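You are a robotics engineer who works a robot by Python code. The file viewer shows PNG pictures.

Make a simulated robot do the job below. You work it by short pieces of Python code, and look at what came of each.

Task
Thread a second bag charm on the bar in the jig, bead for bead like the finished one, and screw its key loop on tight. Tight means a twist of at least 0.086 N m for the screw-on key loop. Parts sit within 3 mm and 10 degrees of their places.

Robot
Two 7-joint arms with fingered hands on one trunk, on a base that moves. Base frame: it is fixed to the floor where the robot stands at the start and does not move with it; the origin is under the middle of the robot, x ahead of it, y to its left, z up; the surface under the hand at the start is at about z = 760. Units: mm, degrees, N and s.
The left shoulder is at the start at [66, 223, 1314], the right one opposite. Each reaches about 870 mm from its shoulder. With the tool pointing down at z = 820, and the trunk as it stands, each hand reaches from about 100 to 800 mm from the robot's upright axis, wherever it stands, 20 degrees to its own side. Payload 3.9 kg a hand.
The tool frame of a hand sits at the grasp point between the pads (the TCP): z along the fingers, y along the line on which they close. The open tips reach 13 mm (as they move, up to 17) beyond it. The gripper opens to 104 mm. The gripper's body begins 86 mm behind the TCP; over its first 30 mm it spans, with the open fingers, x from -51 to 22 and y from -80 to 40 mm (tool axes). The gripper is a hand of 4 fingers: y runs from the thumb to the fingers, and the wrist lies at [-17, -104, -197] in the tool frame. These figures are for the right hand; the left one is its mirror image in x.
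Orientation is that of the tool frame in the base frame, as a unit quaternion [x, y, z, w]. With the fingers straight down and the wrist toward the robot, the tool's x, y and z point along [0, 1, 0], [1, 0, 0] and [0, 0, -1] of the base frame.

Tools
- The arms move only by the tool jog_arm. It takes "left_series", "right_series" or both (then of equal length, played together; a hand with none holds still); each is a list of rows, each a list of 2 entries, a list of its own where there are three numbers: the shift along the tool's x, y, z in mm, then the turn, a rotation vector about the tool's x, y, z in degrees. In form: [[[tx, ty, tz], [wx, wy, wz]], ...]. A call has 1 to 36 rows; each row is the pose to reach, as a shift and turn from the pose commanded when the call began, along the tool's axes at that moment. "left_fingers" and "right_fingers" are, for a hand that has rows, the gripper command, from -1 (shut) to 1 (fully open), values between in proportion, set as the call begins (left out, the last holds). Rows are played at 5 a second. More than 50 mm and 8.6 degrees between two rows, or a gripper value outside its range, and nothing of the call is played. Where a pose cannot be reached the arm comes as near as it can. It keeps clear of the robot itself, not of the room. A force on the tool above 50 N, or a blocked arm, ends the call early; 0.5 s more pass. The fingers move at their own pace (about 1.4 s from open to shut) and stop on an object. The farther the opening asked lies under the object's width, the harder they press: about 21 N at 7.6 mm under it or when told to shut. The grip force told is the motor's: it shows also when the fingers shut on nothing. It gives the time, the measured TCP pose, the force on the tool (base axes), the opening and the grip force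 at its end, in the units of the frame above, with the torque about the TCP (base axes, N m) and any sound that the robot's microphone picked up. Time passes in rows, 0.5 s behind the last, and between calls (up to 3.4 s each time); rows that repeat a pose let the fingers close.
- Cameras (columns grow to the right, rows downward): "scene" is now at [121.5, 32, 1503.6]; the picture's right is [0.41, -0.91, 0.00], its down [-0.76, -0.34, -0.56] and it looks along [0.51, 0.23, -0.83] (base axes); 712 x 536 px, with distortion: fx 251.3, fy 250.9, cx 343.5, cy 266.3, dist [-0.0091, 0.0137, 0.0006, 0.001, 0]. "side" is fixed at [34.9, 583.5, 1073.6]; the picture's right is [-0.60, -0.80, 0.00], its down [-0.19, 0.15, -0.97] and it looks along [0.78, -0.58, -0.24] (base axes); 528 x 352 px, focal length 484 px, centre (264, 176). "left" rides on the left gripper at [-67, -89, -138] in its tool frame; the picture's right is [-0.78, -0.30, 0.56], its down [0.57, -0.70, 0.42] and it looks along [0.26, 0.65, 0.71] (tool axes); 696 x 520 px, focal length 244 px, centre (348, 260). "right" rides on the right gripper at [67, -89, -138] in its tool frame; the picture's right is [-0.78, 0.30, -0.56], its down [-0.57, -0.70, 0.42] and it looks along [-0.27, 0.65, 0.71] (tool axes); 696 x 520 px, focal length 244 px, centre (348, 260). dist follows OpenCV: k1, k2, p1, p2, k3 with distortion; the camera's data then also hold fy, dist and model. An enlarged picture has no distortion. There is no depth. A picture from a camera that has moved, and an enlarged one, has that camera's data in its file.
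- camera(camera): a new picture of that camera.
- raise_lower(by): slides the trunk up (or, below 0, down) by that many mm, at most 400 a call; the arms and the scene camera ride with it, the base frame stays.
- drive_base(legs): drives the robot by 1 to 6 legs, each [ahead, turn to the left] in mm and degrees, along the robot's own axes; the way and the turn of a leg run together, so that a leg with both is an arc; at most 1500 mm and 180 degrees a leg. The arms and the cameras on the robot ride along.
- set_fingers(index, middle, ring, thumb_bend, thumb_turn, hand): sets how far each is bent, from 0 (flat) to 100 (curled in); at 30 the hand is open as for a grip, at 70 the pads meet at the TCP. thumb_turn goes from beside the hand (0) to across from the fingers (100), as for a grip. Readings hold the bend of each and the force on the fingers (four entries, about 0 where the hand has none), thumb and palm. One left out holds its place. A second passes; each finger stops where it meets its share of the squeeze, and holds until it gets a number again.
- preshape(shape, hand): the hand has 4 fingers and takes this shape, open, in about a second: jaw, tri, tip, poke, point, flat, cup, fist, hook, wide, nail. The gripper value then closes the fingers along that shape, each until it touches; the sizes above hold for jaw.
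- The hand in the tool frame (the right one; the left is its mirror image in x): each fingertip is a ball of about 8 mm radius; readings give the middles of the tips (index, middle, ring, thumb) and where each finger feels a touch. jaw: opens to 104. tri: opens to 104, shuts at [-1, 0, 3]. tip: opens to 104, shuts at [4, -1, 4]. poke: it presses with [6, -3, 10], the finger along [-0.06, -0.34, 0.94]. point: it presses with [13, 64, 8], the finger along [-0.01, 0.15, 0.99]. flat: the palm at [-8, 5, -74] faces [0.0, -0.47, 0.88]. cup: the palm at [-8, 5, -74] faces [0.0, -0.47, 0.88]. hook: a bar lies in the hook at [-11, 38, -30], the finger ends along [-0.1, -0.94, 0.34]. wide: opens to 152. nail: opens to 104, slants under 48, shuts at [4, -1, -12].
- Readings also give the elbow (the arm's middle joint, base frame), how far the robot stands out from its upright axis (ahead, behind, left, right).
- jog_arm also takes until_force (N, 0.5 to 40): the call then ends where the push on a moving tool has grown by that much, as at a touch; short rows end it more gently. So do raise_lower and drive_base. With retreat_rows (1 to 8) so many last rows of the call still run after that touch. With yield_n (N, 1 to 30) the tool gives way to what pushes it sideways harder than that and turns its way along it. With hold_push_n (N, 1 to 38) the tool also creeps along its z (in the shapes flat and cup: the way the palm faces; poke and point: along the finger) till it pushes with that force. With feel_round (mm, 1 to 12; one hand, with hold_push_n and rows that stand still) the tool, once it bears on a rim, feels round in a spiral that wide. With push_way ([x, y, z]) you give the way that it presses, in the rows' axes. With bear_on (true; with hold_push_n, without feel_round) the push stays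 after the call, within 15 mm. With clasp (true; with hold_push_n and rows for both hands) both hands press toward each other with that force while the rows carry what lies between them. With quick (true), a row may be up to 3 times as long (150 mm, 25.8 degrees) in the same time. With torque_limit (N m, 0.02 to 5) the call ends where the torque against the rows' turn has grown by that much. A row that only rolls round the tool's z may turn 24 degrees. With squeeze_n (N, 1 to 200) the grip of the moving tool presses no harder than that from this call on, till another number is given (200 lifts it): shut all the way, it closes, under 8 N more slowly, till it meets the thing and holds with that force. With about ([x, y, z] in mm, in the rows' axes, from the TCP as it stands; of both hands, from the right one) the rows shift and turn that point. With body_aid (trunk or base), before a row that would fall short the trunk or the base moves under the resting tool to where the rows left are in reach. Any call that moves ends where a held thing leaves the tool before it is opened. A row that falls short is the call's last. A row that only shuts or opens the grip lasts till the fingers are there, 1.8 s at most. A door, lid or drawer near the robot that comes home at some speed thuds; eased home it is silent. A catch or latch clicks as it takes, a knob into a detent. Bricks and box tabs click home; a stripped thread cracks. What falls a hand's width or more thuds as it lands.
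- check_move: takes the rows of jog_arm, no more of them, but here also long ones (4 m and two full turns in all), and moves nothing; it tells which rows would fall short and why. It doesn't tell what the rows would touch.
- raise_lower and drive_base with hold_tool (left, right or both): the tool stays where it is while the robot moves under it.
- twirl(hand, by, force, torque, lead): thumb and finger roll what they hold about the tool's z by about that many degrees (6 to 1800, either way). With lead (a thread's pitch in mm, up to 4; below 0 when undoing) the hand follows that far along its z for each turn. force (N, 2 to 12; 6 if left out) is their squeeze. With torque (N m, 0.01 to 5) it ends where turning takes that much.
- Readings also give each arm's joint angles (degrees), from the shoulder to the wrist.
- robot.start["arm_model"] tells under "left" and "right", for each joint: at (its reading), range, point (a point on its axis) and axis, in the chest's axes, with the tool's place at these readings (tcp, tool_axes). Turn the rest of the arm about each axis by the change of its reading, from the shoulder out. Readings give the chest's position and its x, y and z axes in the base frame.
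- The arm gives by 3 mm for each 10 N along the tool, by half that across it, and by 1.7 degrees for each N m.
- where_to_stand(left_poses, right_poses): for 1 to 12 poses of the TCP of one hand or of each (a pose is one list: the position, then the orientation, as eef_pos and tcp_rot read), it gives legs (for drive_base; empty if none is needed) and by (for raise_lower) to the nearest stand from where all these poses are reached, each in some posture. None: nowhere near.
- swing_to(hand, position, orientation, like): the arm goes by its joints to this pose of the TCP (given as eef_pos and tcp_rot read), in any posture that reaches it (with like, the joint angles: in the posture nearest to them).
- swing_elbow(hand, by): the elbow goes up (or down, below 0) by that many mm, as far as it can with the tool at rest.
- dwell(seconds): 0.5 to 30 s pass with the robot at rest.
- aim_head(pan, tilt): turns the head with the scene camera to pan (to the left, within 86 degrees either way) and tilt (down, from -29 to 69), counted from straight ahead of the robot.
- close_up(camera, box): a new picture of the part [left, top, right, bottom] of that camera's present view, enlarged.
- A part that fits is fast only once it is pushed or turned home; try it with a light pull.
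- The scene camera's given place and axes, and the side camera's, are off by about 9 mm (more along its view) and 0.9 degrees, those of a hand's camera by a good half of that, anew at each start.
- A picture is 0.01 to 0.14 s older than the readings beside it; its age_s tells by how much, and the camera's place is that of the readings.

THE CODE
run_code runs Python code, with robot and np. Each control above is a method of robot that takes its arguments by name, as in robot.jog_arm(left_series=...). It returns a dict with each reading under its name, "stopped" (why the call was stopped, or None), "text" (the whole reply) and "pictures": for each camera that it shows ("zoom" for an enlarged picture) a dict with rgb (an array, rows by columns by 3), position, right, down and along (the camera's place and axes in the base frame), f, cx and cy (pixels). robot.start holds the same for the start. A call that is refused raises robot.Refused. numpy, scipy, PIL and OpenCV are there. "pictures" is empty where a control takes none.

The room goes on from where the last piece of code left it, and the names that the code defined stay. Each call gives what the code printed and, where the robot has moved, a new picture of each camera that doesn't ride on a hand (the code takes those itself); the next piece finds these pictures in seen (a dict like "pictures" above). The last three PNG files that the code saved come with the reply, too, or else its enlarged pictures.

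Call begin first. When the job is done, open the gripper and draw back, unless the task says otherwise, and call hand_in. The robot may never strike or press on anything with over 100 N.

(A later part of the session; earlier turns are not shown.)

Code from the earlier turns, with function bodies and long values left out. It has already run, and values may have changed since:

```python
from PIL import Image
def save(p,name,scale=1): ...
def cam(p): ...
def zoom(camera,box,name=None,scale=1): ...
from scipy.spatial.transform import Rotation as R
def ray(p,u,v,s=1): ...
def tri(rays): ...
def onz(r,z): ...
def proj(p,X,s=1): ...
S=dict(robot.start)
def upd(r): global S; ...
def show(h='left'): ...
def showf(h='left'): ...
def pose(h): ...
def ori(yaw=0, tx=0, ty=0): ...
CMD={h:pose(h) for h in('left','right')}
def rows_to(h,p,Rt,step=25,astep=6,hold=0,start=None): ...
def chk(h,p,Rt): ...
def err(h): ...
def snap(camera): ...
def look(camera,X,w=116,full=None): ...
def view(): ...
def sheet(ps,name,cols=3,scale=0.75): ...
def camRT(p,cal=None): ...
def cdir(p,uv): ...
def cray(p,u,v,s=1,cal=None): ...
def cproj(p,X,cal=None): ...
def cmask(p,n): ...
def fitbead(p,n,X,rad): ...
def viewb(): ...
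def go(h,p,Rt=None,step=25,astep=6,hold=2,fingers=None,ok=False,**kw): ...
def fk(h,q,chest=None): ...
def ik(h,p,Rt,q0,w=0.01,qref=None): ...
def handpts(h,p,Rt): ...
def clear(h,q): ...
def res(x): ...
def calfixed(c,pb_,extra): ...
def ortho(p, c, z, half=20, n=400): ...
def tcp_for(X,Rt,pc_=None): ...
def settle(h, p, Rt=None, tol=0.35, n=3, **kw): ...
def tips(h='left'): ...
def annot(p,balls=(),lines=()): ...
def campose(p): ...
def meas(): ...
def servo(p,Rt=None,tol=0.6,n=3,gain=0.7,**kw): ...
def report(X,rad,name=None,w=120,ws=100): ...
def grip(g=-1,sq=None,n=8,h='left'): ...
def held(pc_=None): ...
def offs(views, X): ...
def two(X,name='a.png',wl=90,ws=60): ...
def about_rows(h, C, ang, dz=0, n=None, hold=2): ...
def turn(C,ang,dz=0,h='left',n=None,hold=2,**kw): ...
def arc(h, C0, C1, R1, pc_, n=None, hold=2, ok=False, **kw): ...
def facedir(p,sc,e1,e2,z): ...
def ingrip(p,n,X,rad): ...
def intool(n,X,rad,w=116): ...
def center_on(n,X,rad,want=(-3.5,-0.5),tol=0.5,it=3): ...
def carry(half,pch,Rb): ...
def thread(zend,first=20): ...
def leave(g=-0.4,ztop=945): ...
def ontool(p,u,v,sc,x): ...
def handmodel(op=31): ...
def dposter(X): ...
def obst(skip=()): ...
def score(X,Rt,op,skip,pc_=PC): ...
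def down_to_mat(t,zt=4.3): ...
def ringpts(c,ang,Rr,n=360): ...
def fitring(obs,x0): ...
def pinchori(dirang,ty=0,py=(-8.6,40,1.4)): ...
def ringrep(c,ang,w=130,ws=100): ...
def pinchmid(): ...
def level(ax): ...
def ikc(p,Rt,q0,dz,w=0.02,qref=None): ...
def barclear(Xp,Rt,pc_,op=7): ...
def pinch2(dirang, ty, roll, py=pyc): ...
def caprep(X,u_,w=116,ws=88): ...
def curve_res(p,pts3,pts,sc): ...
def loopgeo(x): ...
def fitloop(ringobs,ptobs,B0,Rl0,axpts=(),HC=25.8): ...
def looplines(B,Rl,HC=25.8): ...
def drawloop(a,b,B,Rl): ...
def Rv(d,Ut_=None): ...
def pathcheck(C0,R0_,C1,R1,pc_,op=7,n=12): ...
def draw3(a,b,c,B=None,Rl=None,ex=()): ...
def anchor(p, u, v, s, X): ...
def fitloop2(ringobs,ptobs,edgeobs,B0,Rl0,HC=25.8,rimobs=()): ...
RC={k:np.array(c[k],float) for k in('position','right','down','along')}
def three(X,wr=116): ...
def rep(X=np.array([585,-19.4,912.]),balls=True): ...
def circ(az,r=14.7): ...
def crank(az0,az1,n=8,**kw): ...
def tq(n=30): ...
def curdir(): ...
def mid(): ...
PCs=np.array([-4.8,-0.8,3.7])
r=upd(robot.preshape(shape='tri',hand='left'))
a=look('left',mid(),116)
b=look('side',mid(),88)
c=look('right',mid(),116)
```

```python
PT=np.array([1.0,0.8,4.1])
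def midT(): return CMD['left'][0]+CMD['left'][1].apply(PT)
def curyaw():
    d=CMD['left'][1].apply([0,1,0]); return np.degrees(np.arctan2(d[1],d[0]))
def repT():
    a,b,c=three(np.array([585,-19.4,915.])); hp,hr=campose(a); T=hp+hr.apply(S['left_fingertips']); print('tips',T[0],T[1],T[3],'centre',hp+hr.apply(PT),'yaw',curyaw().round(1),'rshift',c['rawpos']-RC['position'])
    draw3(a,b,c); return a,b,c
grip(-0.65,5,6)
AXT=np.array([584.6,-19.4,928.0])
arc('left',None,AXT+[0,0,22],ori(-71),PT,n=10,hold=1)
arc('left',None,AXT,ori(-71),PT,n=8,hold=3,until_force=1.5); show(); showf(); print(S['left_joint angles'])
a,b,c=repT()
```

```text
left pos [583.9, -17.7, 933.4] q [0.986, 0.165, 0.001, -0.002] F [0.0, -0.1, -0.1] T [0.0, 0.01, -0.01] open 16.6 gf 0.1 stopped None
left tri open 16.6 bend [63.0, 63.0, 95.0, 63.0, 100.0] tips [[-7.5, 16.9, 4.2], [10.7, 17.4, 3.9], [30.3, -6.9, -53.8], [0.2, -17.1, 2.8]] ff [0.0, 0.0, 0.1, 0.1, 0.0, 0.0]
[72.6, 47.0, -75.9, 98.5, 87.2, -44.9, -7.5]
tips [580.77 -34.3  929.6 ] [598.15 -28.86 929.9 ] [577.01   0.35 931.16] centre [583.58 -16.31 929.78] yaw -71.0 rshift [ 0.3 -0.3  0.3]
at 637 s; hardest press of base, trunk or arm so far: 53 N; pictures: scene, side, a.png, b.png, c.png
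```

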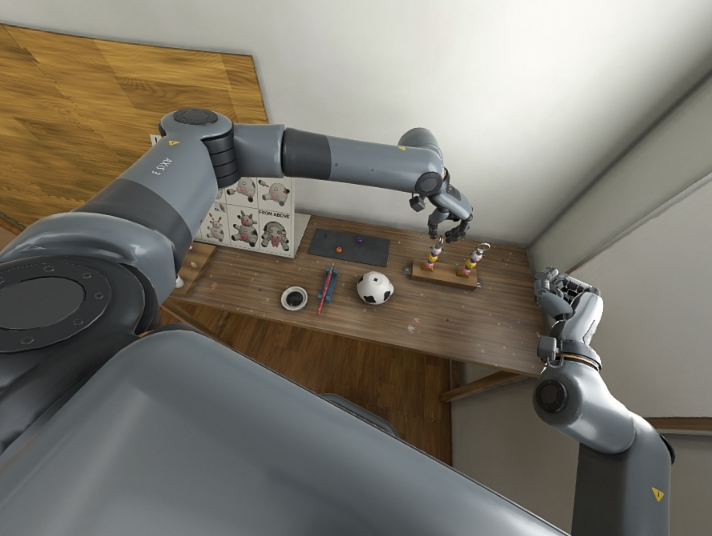

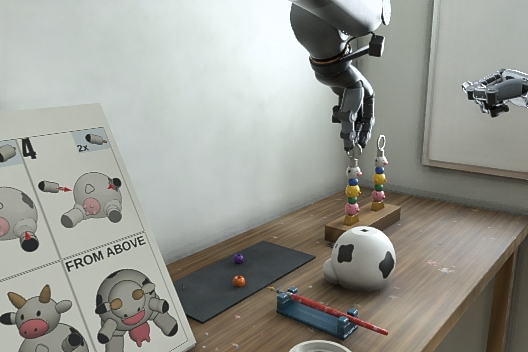

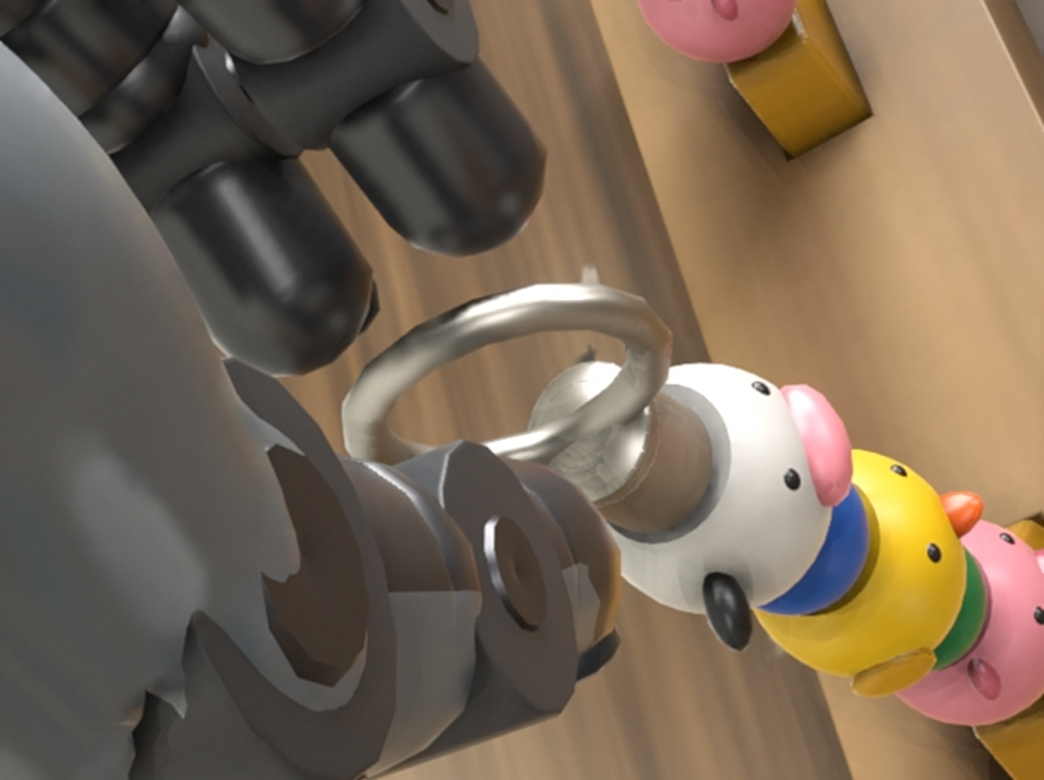

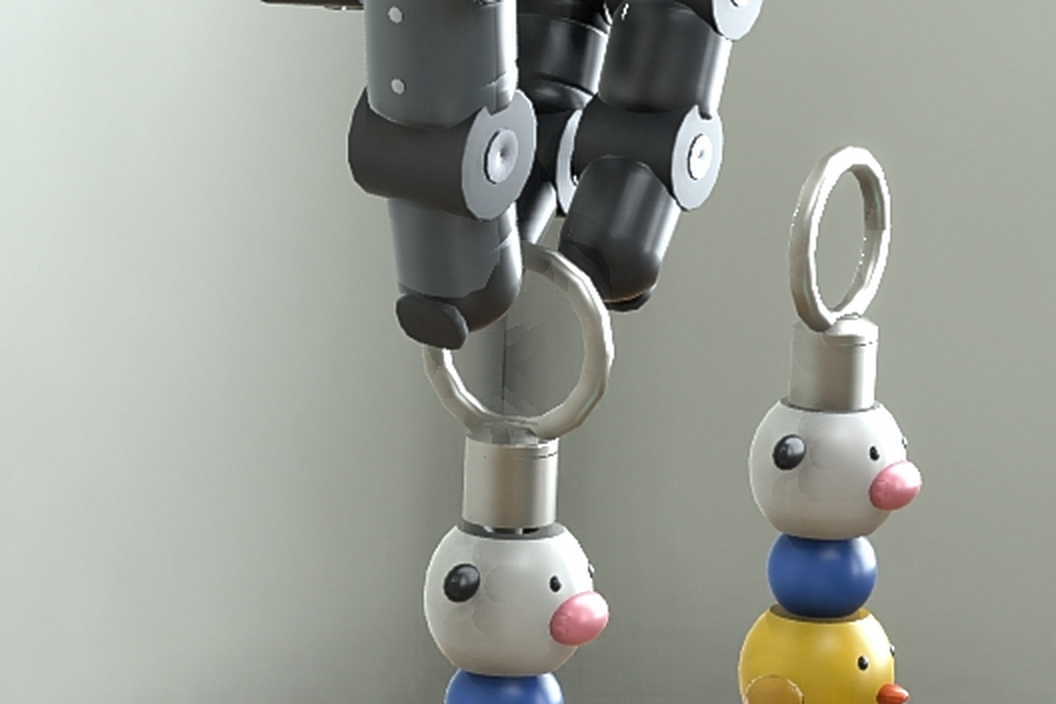

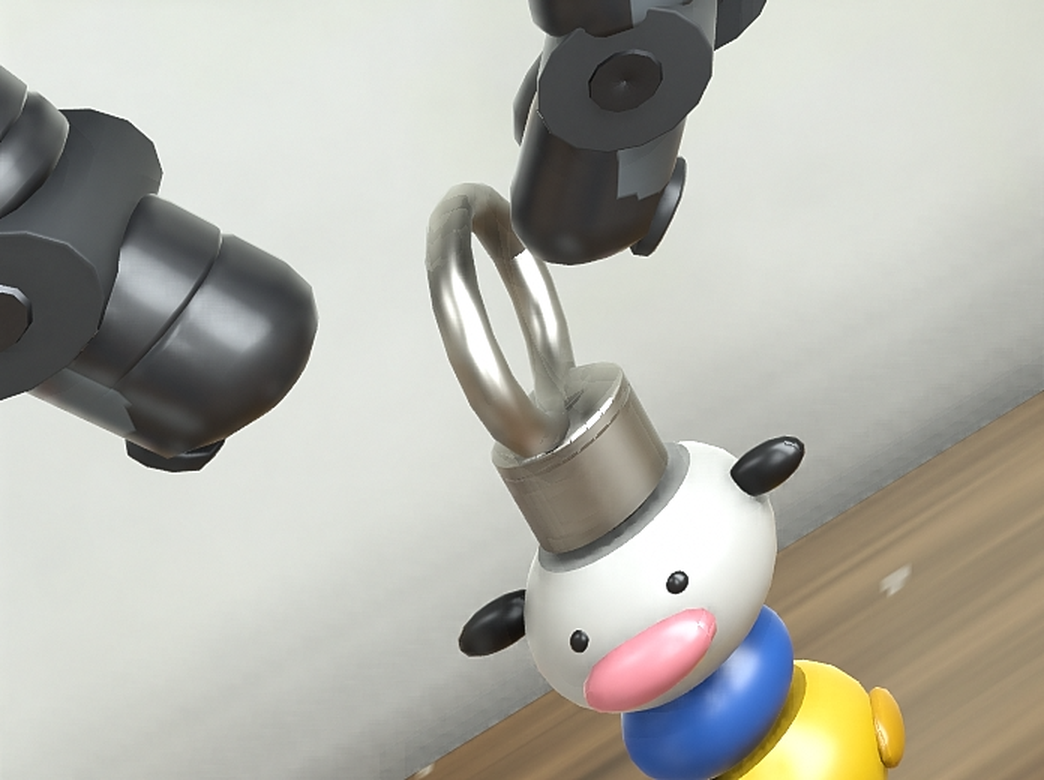

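```python
def RLz(az): return R.from_euler('z',az,degrees=True)
B,Rl,sh=fitloop2([(a,1.5,[(365,420),(385,375),(440,335),(500,312),(570,305),(630,315),(652,345),(640,385),(600,415),(560,438),(500,450)]),(c,1.5,[(465,197),(446,230),(450,290),(470,355),(500,410),(525,435),(548,330),(528,270),(495,222)]),(b,2,[(560,265),(590,310),(600,355),(585,400),(555,425),(455,400),(436,360)])],[(a,1.5,590,430,11)],[(c,1.5,[(494,470),(535,545),(628,385),(664,448)]),(b,2,[(465,450),(463,515),(557,450),(556,515)])],np.array([585,-19.4,891.]),RLz(19),rimobs=[(c,1.5,[(555,552),(610,528),(650,492)]),(b,2,[(510,529)])])
xr=Rl.apply([1,0,0]); print('ring az',np.degrees(np.arctan2(xr[1],xr[0])))
hp,hr=campose(a); hp=hp+sh; Cring=B+Rl.apply([0,0,25.8]); T=hp+hr.apply(S['left_fingertips'])
print('ring centre in tool',hr.inv().apply(Cring-hp),'centre',hp+hr.apply(PT),'ringC',Cring)
for p,n,s in((b,'b.png',2),(c,'c.png',1.5)):
    im=Image.fromarray(annot(p,[(T[0],7),(T[1],7),(T[3],8.5)],looplines(B,Rl))); im.resize((int(im.width*s),int(im.height*s)),Image.LANCZOS).save(n)
```

```text
res [ 0.24  0.21  0.11  0.03  0.19 -0.08 -0.09 -0.3   0.07 -0.06  0.54 -0.06 -0.18 -0.12 -0.15 -0.16 -0.02  0.17  0.16 -0.28 -0.13  0.33 -0.1  -0.17 -0.04 -0.18
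 -0.02 -0.22 -0.22 -0.12 -0.06 -0.14 -0.45  0.1  -0.14  0.08 -0.37 -0.22 -0.3  -0.38 -0.41 -0.07 -0.2   0.3   0.03] left cam shift [-0.79  1.2   0.1 ]
B [584.25 -18.24 891.48] axis [0.0033, -0.0054, 1.0] tilt 0.3638745825351379
ring az 14.538697333137206
ring centre in tool [ 1.39  4.45 16.68] centre [582.79 -15.11 929.88] ringC [584.34 -18.38 917.28]
at 637 s; hardest press of base, trunk or arm so far: 53 N; pictures: b.png, c.png
```

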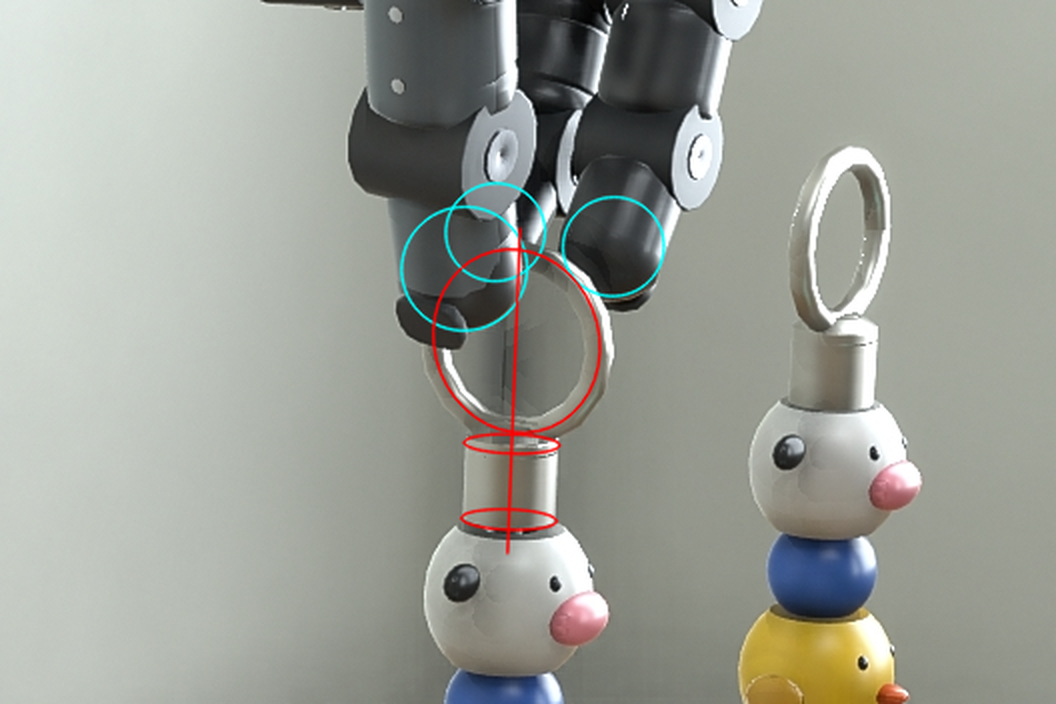

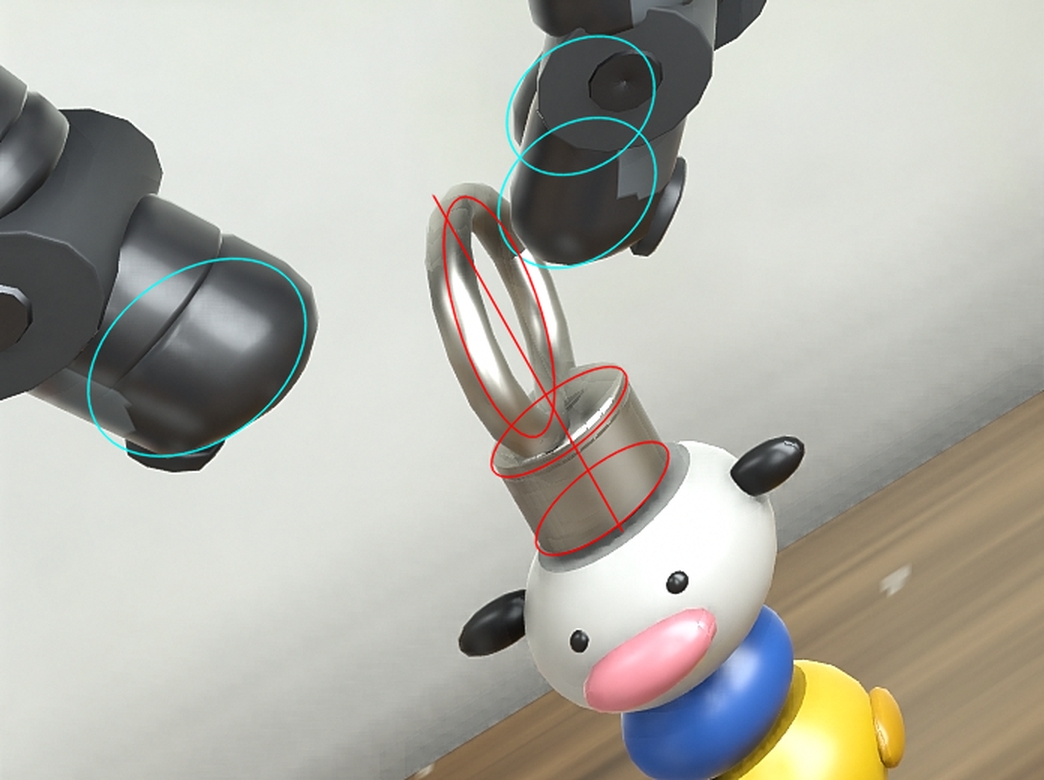

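```python
C=midT()+CMD['left'][1].apply([0.2,2.8,1.0])
arc('left',None,C,ori(-73),PT,n=3,hold=2)
r=grip(-1,4,12); show(); showf(); print(r.get('left_touch'),r.get('left_mean force'))
a,b,c=repT()
```

```text
left pos [583.6, -20.6, 932.3] q [0.989, 0.151, 0.0, -0.002] F [1.3, 0.1, 0.0] T [-0.04, 0.01, 0.0] open 1.1 gf 4.0 stopped None
left tri open 1.1 bend [70.0, 70.0, 100.0, 68.0, 100.0] tips [[-7.2, 7.3, 4.0], [11.2, 7.7, 3.9], [29.9, -4.2, -60.9], [0.6, -9.8, 1.5]] ff [2.2, 1.6, 0.1, 0.0, 4.0, 0.1]
[[-6.7, 1.1, 4.7], [8.6, 1.0, 4.7], None, [-0.2, -3.2, 2.3]] [0.04, -0.35, 0.01]
tips [577.65 -28.51 927.8 ] [595.34 -23.42 927.93] [580.02  -9.87 930.41] centre [583.55 -19.86 927.75] yaw -73.0 rshift [ 0.3 -0.2  0.2]
at 641 s; hardest press of base, trunk or arm so far: 53 N; pictures: scene, side, a.png, b.png, c.png
```

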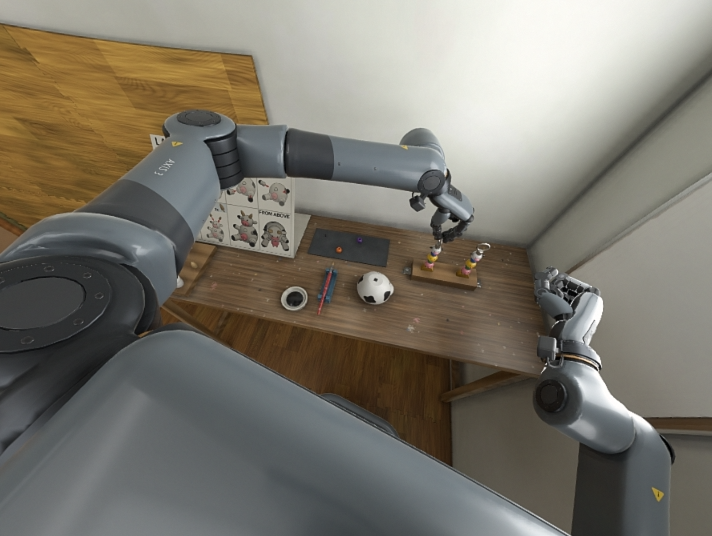

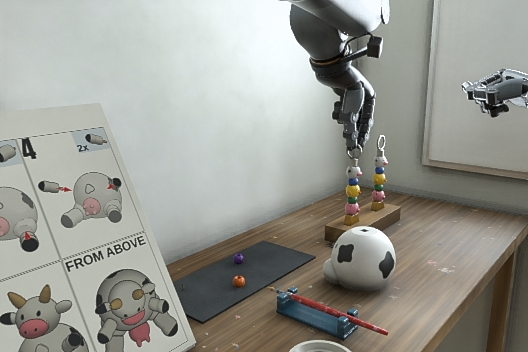

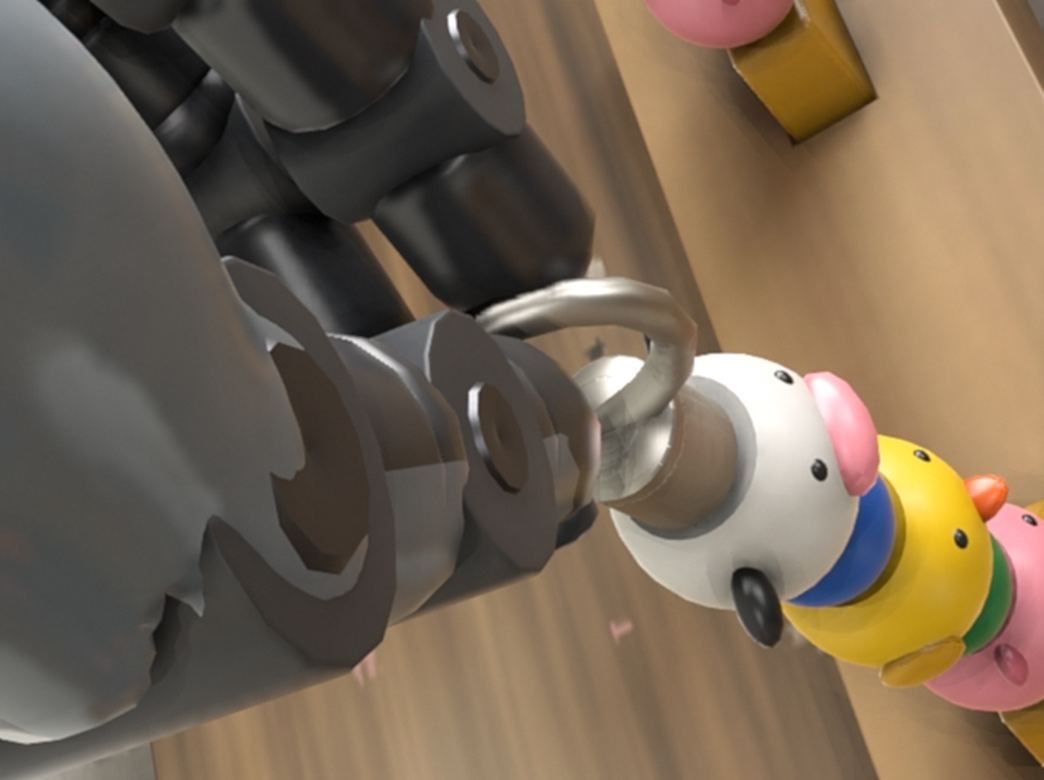

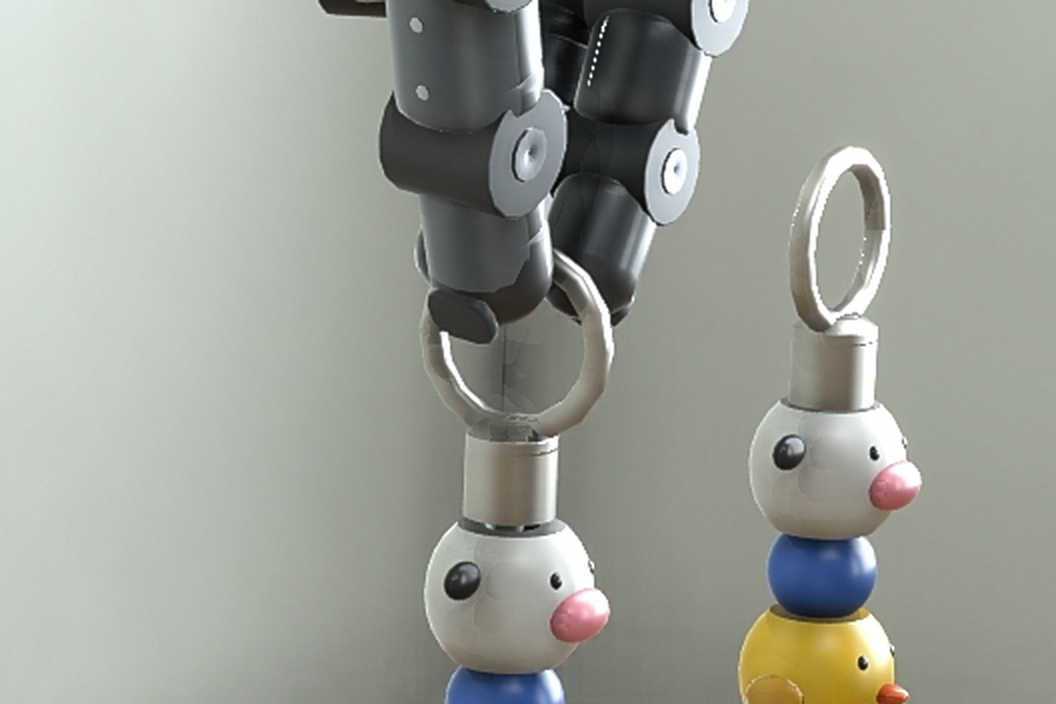

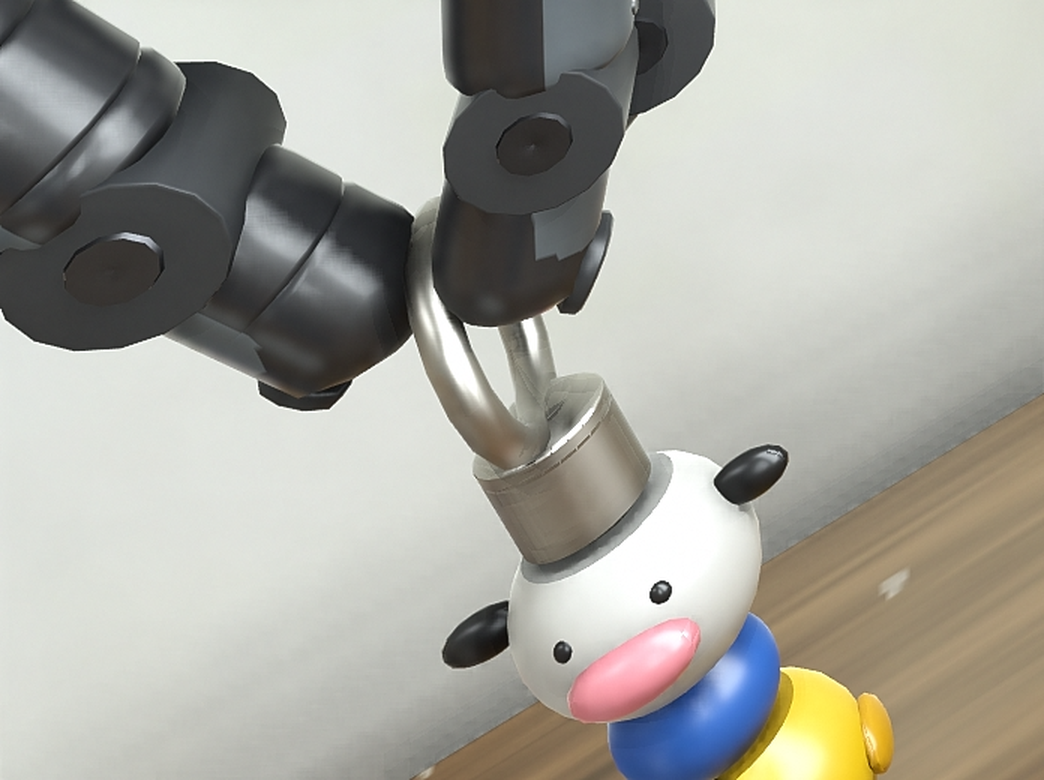

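```python
PT=np.array([1.0,-1.1,4.1])
go('left',CMD['left'][0]+CMD['left'][1].apply([0,1.9,1.8]),step=0.6,hold=4); showf(); print(S['left_touch'],S['left_mean force'],midT())
r=turn(midT(),-35,dz=-0.1,n=12,hold=3,torque_limit=0.04); show(); showf(); print(r.get('left_touch'),r.get('left_mean force'),S['left_joint angles'],S['stands out'])
a,b,c=repT()
```

```text
left tri open 1.5 bend [70.0, 70.0, 100.0, 68.0, 100.0] tips [[-7.2, 5.7, 3.5], [11.2, 7.7, 3.9], [29.9, -4.2, -60.9], [0.6, -9.8, 1.5]] ff [2.1, 2.1, 0.0, 0.0, 4.2, 0.1]
[[-7.2, 0.1, 2.9], [10.4, 0.7, 3.8], None, [0.4, -2.6, 1.2]] [-0.04, 0.1, 1.21] [585.7  -21.98 925.2 ]
left pos [584.2, -21.7, 931.7] q [0.987, -0.159, -0.002, 0.002] F [0.3, -0.6, 0.5] T [-0.01, 0.0, 0.0] open 0.2 gf 3.8 stopped None
left tri open 0.2 bend [70.0, 70.0, 100.0, 69.0, 100.0] tips [[-6.8, 7.5, 4.0], [11.2, 7.7, 3.9], [29.9, -4.2, -60.9], [-0.1, -9.3, 3.0]] ff [2.7, 1.2, 0.0, 0.0, 3.6, 0.0]
[[-8.5, 0.6, 3.9], [10.5, 0.5, 4.1], None, [1.4, -3.3, 2.2]] [-0.3, -0.32, 0.35] [72.0, 33.9, -65.7, 75.2, 110.5, -69.2, -61.1] [686.0, 235.0, 367.0, 345.0]
tips [575.26 -27.28 926.39] [592.29 -33.09 926.49] [586.87 -13.41 927.33] centre [585.35 -21.55 926.26] yaw -108.0 rshift [ 0.2 -0.3  0.3]
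at 646 s; hardest press of base, trunk or arm so far: 53 N; pictures: scene, side, a.png, b.png, c.png
```

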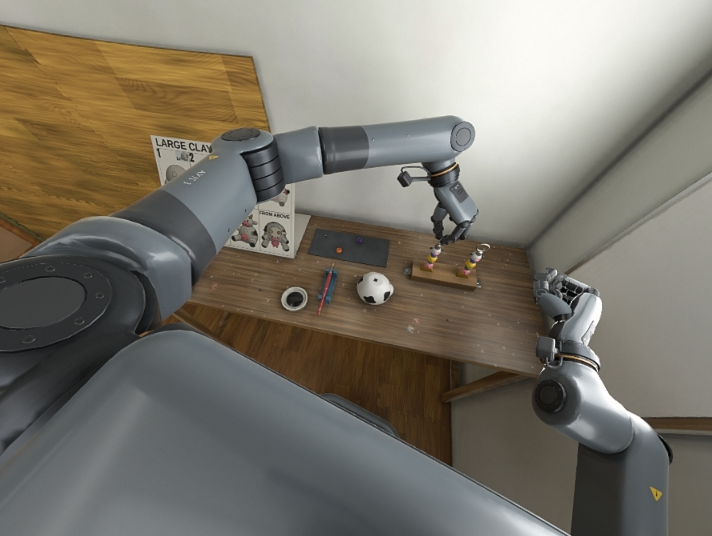

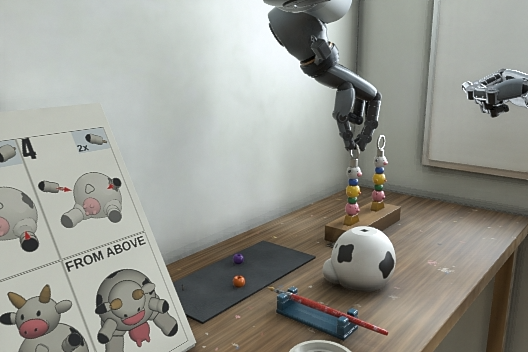

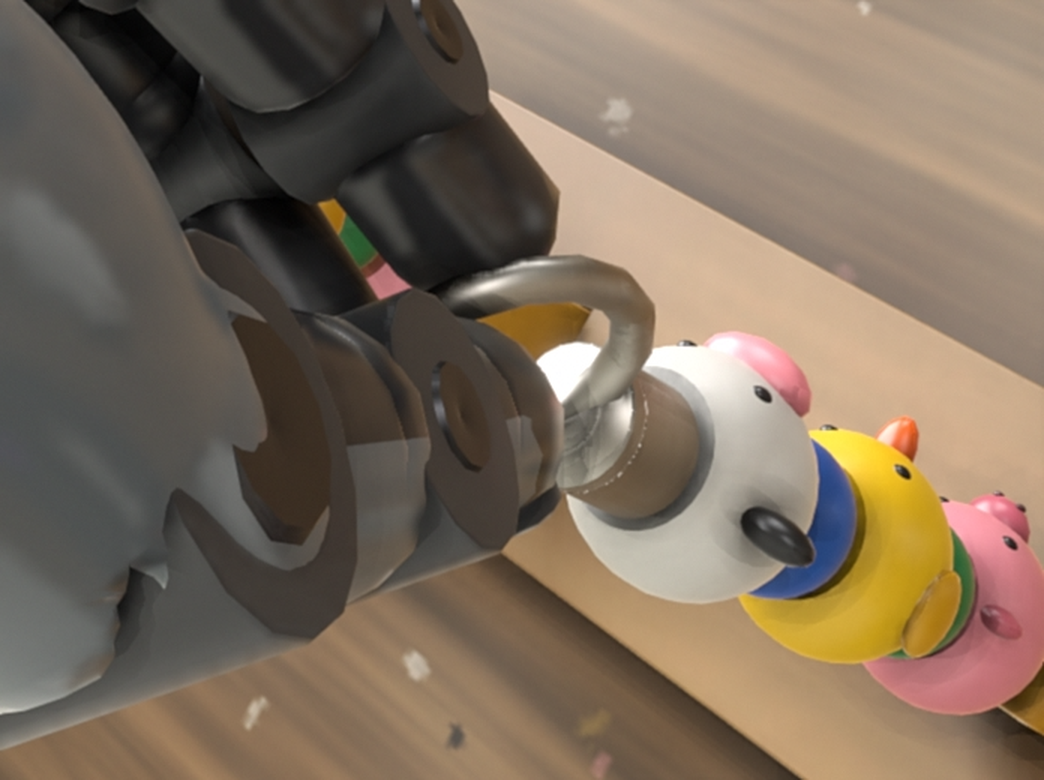

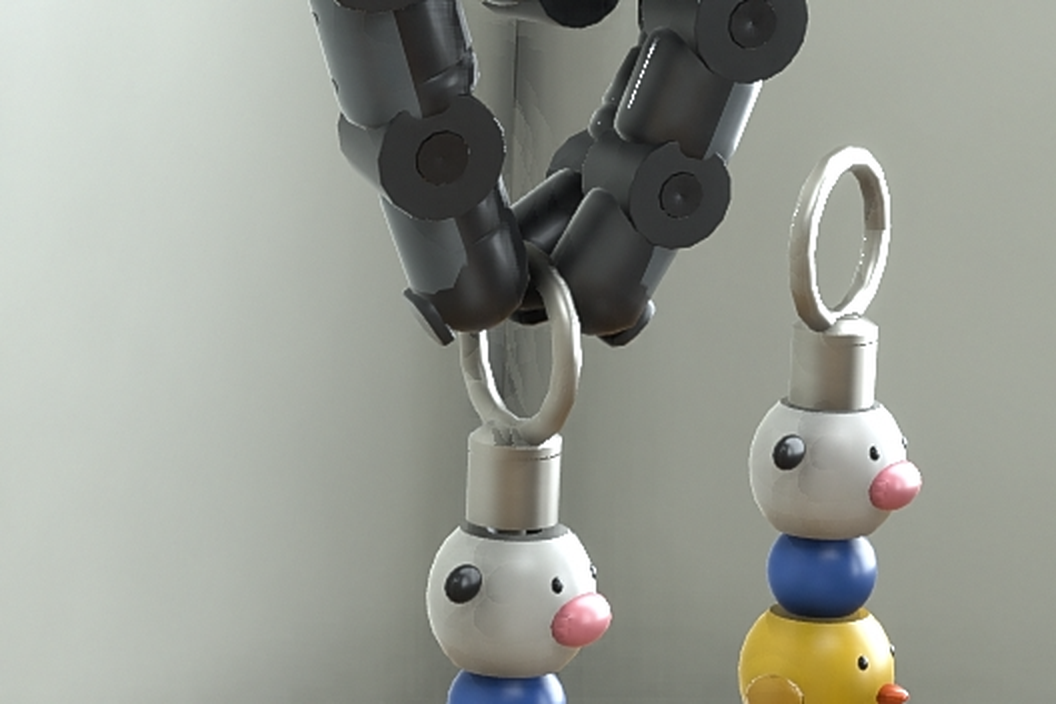

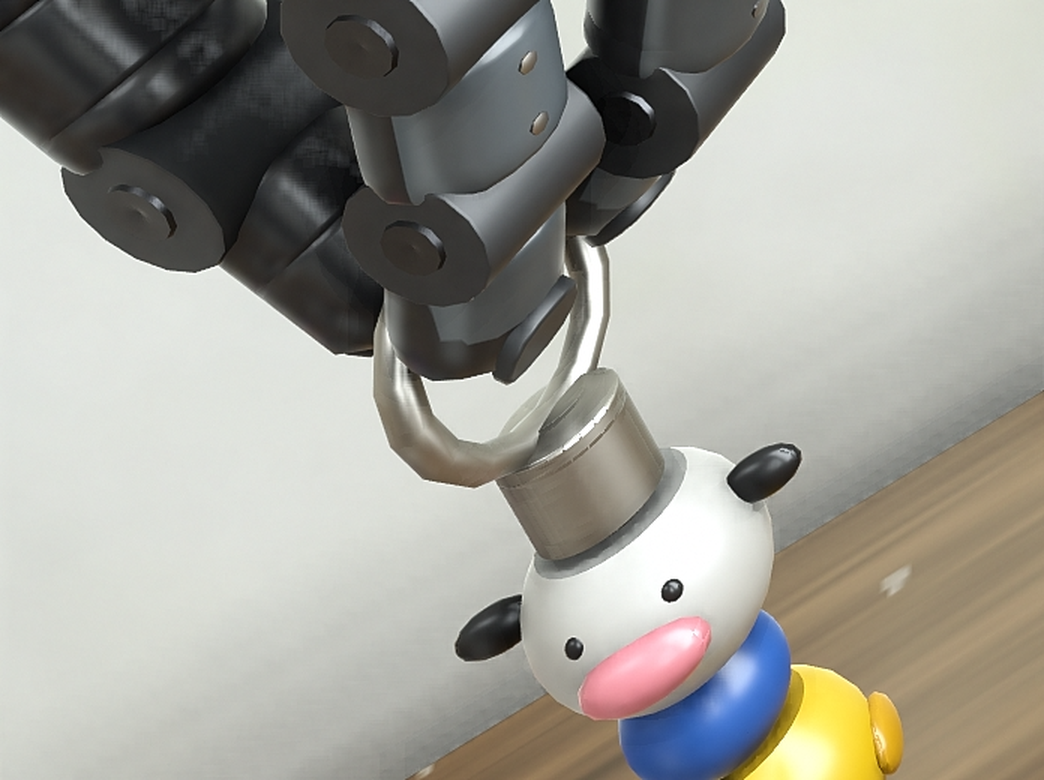

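```python
def letgo():
    r=grip(-0.65,None,7); showf()
    go('left',CMD['left'][0]+[0,0,24],step=4,hold=0,until_force=2)
letgo()
arc('left',None,np.array([584.5,-20.0,950]),ori(-20),PT,n=14,hold=0)
chk('left',tcp_for(np.array([584.0,-20.0,927]),ori(66),PT),ori(66))
arc('left',None,np.array([584.0,-20.0,950]),ori(66),PT,n=14,hold=1); print(S['left_joint angles'],S['left_elbow'])
arc('left',None,np.array([584.0,-20.0,927]),ori(66),PT,n=8,hold=3,until_force=1.5); show(); showf(); print(S['left_joint angles'])
a,b,c=repT()
```

```text
left tri open 16.1 bend [62.0, 63.0, 95.0, 63.0, 100.0] tips [[-7.5, 17.3, 3.9], [11.0, 16.5, 4.1], [29.7, -6.8, -54.5], [0.3, -18.4, 2.7]] ff [0.1, 0.1, 0.1, 0.0, 0.0, 0.1]
every row is in reach
left fingertips at the last pose, as now bent (base frame): [[599.0, -6.0, 928.0], [581.0, 2.0, 928.0], [554.0, -13.0, 986.0], [577.0, -35.0, 929.0]]
[83.2, 19.6, -82.3, 82.9, 64.0, -109.9, 143.6] [379.9, 211.6, 1195.7]
left pos [585.0, -19.1, 931.7] q [0.209, 0.978, -0.001, 0.0] F [-0.6, 0.9, -0.5] T [0.0, -0.01, 0.03] open 16.1 gf 0.0 stopped None
left tri open 16.1 bend [62.0, 63.0, 95.0, 63.0, 100.0] tips [[-7.5, 17.3, 3.9], [11.0, 16.5, 4.1], [29.7, -6.8, -54.5], [0.3, -18.4, 2.7]] ff [0.1, 0.0, 0.0, 0.1, 0.0, 0.0]
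[87.3, 19.2, -90.0, 82.1, 69.8, -103.4, 146.2]
tips [599.3   -4.6  928.85] [582.09   2.24 928.63] [577.58 -33.98 930.09] centre [584.02 -17.91 928.66] yaw 66.0 rshift [ 0.3 -0.3  0.3]
at 660 s; hardest press of base, trunk or arm so far: 53 N; pictures: scene, side, a.png, b.png, c.png
```

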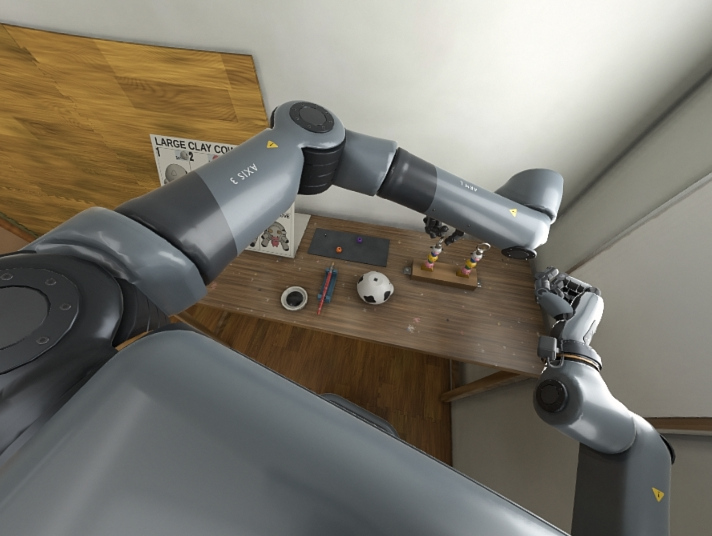

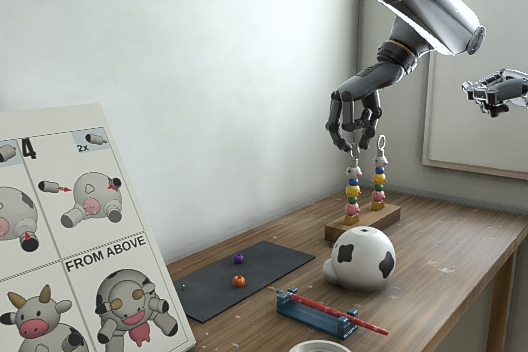

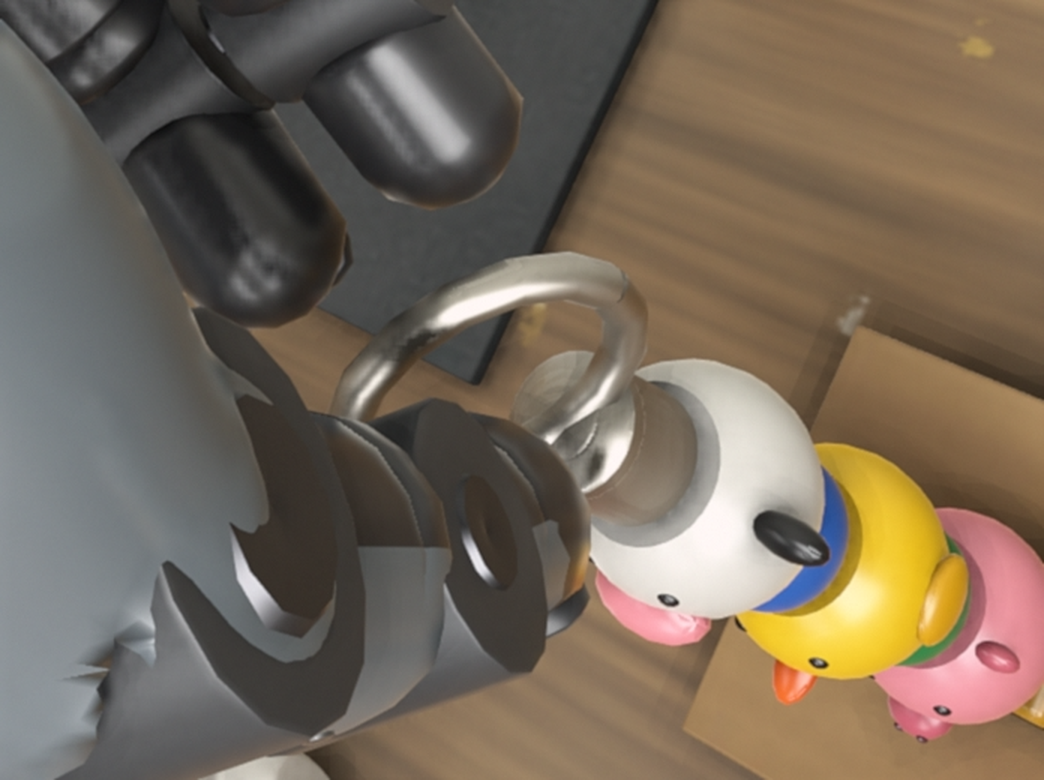

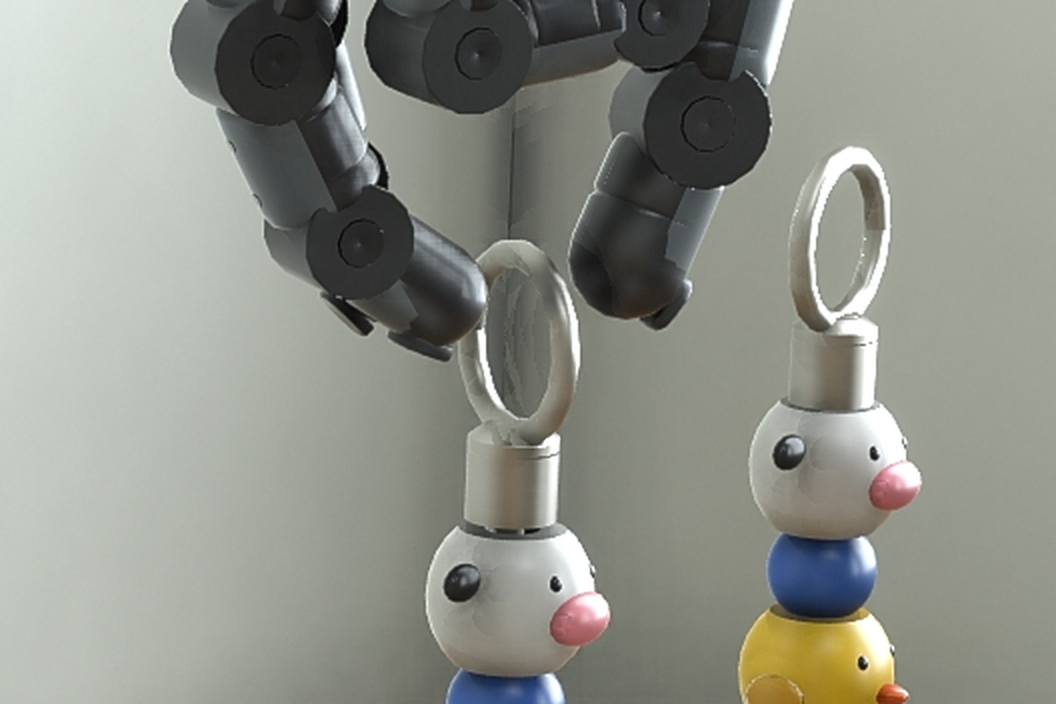

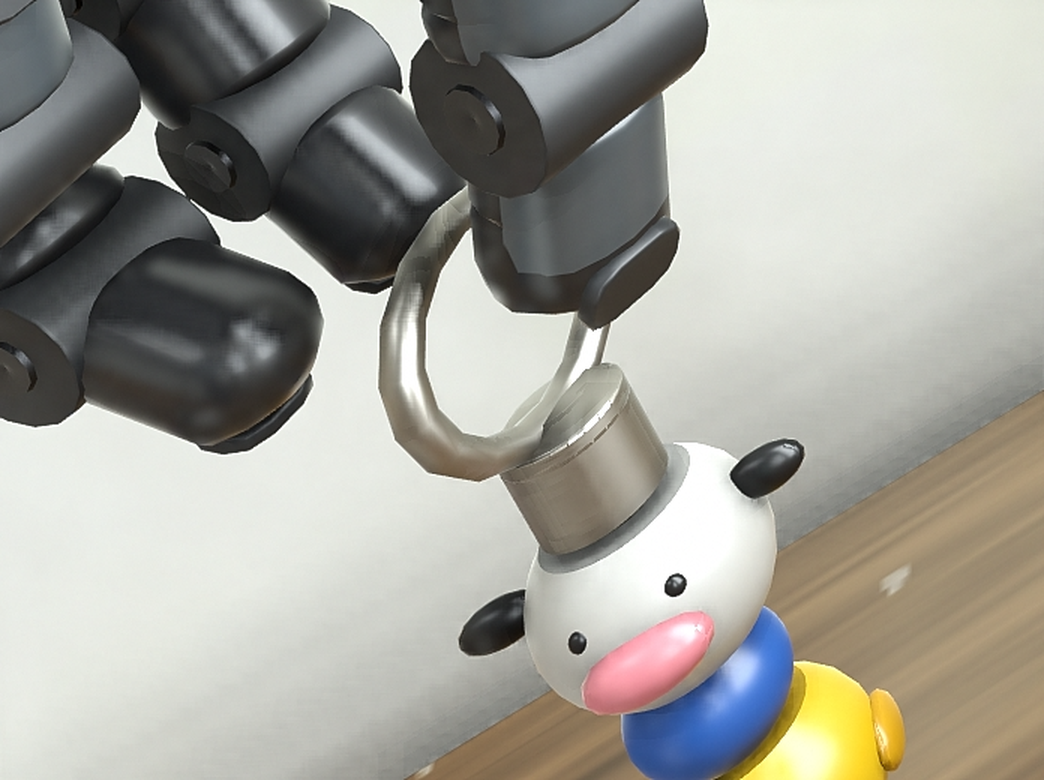

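```python
B,Rl,sh=fitloop2([(a,1.5,[(358,395),(385,355),(440,315),(500,288),(560,275),(605,282),(625,315),(618,365),(590,400),(555,425)]),(c,1.5,[(450,215),(415,280),(402,350),(412,420),(445,455),(485,458),(585,340)]),(b,2,[(515,253),(548,285),(565,340),(560,395),(535,430),(490,410),(471,350)])],[(a,1.5,573,420,11)],[(c,1.5,[(503,480),(538,545),(630,385),(665,448)]),(b,2,[(467,450),(465,515),(559,450),(557,515)])],np.array([585,-19.4,891.]),RLz(-16),rimobs=[(c,1.5,[(557,553),(612,528),(651,492)]),(b,2,[(510,530)])])
def aftfit():
    xr=Rl.apply([1,0,0]); print('ring az',np.degrees(np.arctan2(xr[1],xr[0])))
    hp,hr=campose(a); hp=hp+sh; Cring=B+Rl.apply([0,0,25.8]); T=hp+hr.apply(S['left_fingertips']); ct=hr.inv().apply(Cring-hp)
    print('ring centre in tool',ct,'centre',hp+hr.apply(PT),'ringC',Cring)
    for p,n,s in((b,'b.png',2),(c,'c.png',1.5)):
        im=Image.fromarray(annot(p,[(T[0],7),(T[1],7),(T[3],8.5)],looplines(B,Rl))); im.resize((int(im.width*s),int(im.height*s)),Image.LANCZOS).save(n)
    return ct
ct=aftfit()
```

```text
res [-0.07  0.08 -0.15 -0.22 -0.05  0.16 -0.17  0.29  0.23 -0.1   0.15 -0.26 -0.33  0.06  0.19  0.06 -0.39  0.54  0.47 -0.08 -0.17  0.08  0.11  0.02 -0.26 -0.31
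 -0.27 -0.02  0.47 -0.04 -0.1  -0.36 -0.18 -0.28 -0.18 -0.41 -0.47 -0.3  -0.18  0.08 -0.34 -0.12] left cam shift [ 0.32 -1.35 -0.49]
B [584.09 -18.38 891.34] axis [0.0079, -0.0086, 0.9999] tilt 0.6709750105711921
ring az -17.477362900523808
ring centre in tool [ 1.32 -0.5  15.13] centre [584.33 -19.27 928.17] ringC [584.29 -18.6  917.14]
at 660 s; hardest press of base, trunk or arm so far: 53 N; pictures: b.png, c.png
```

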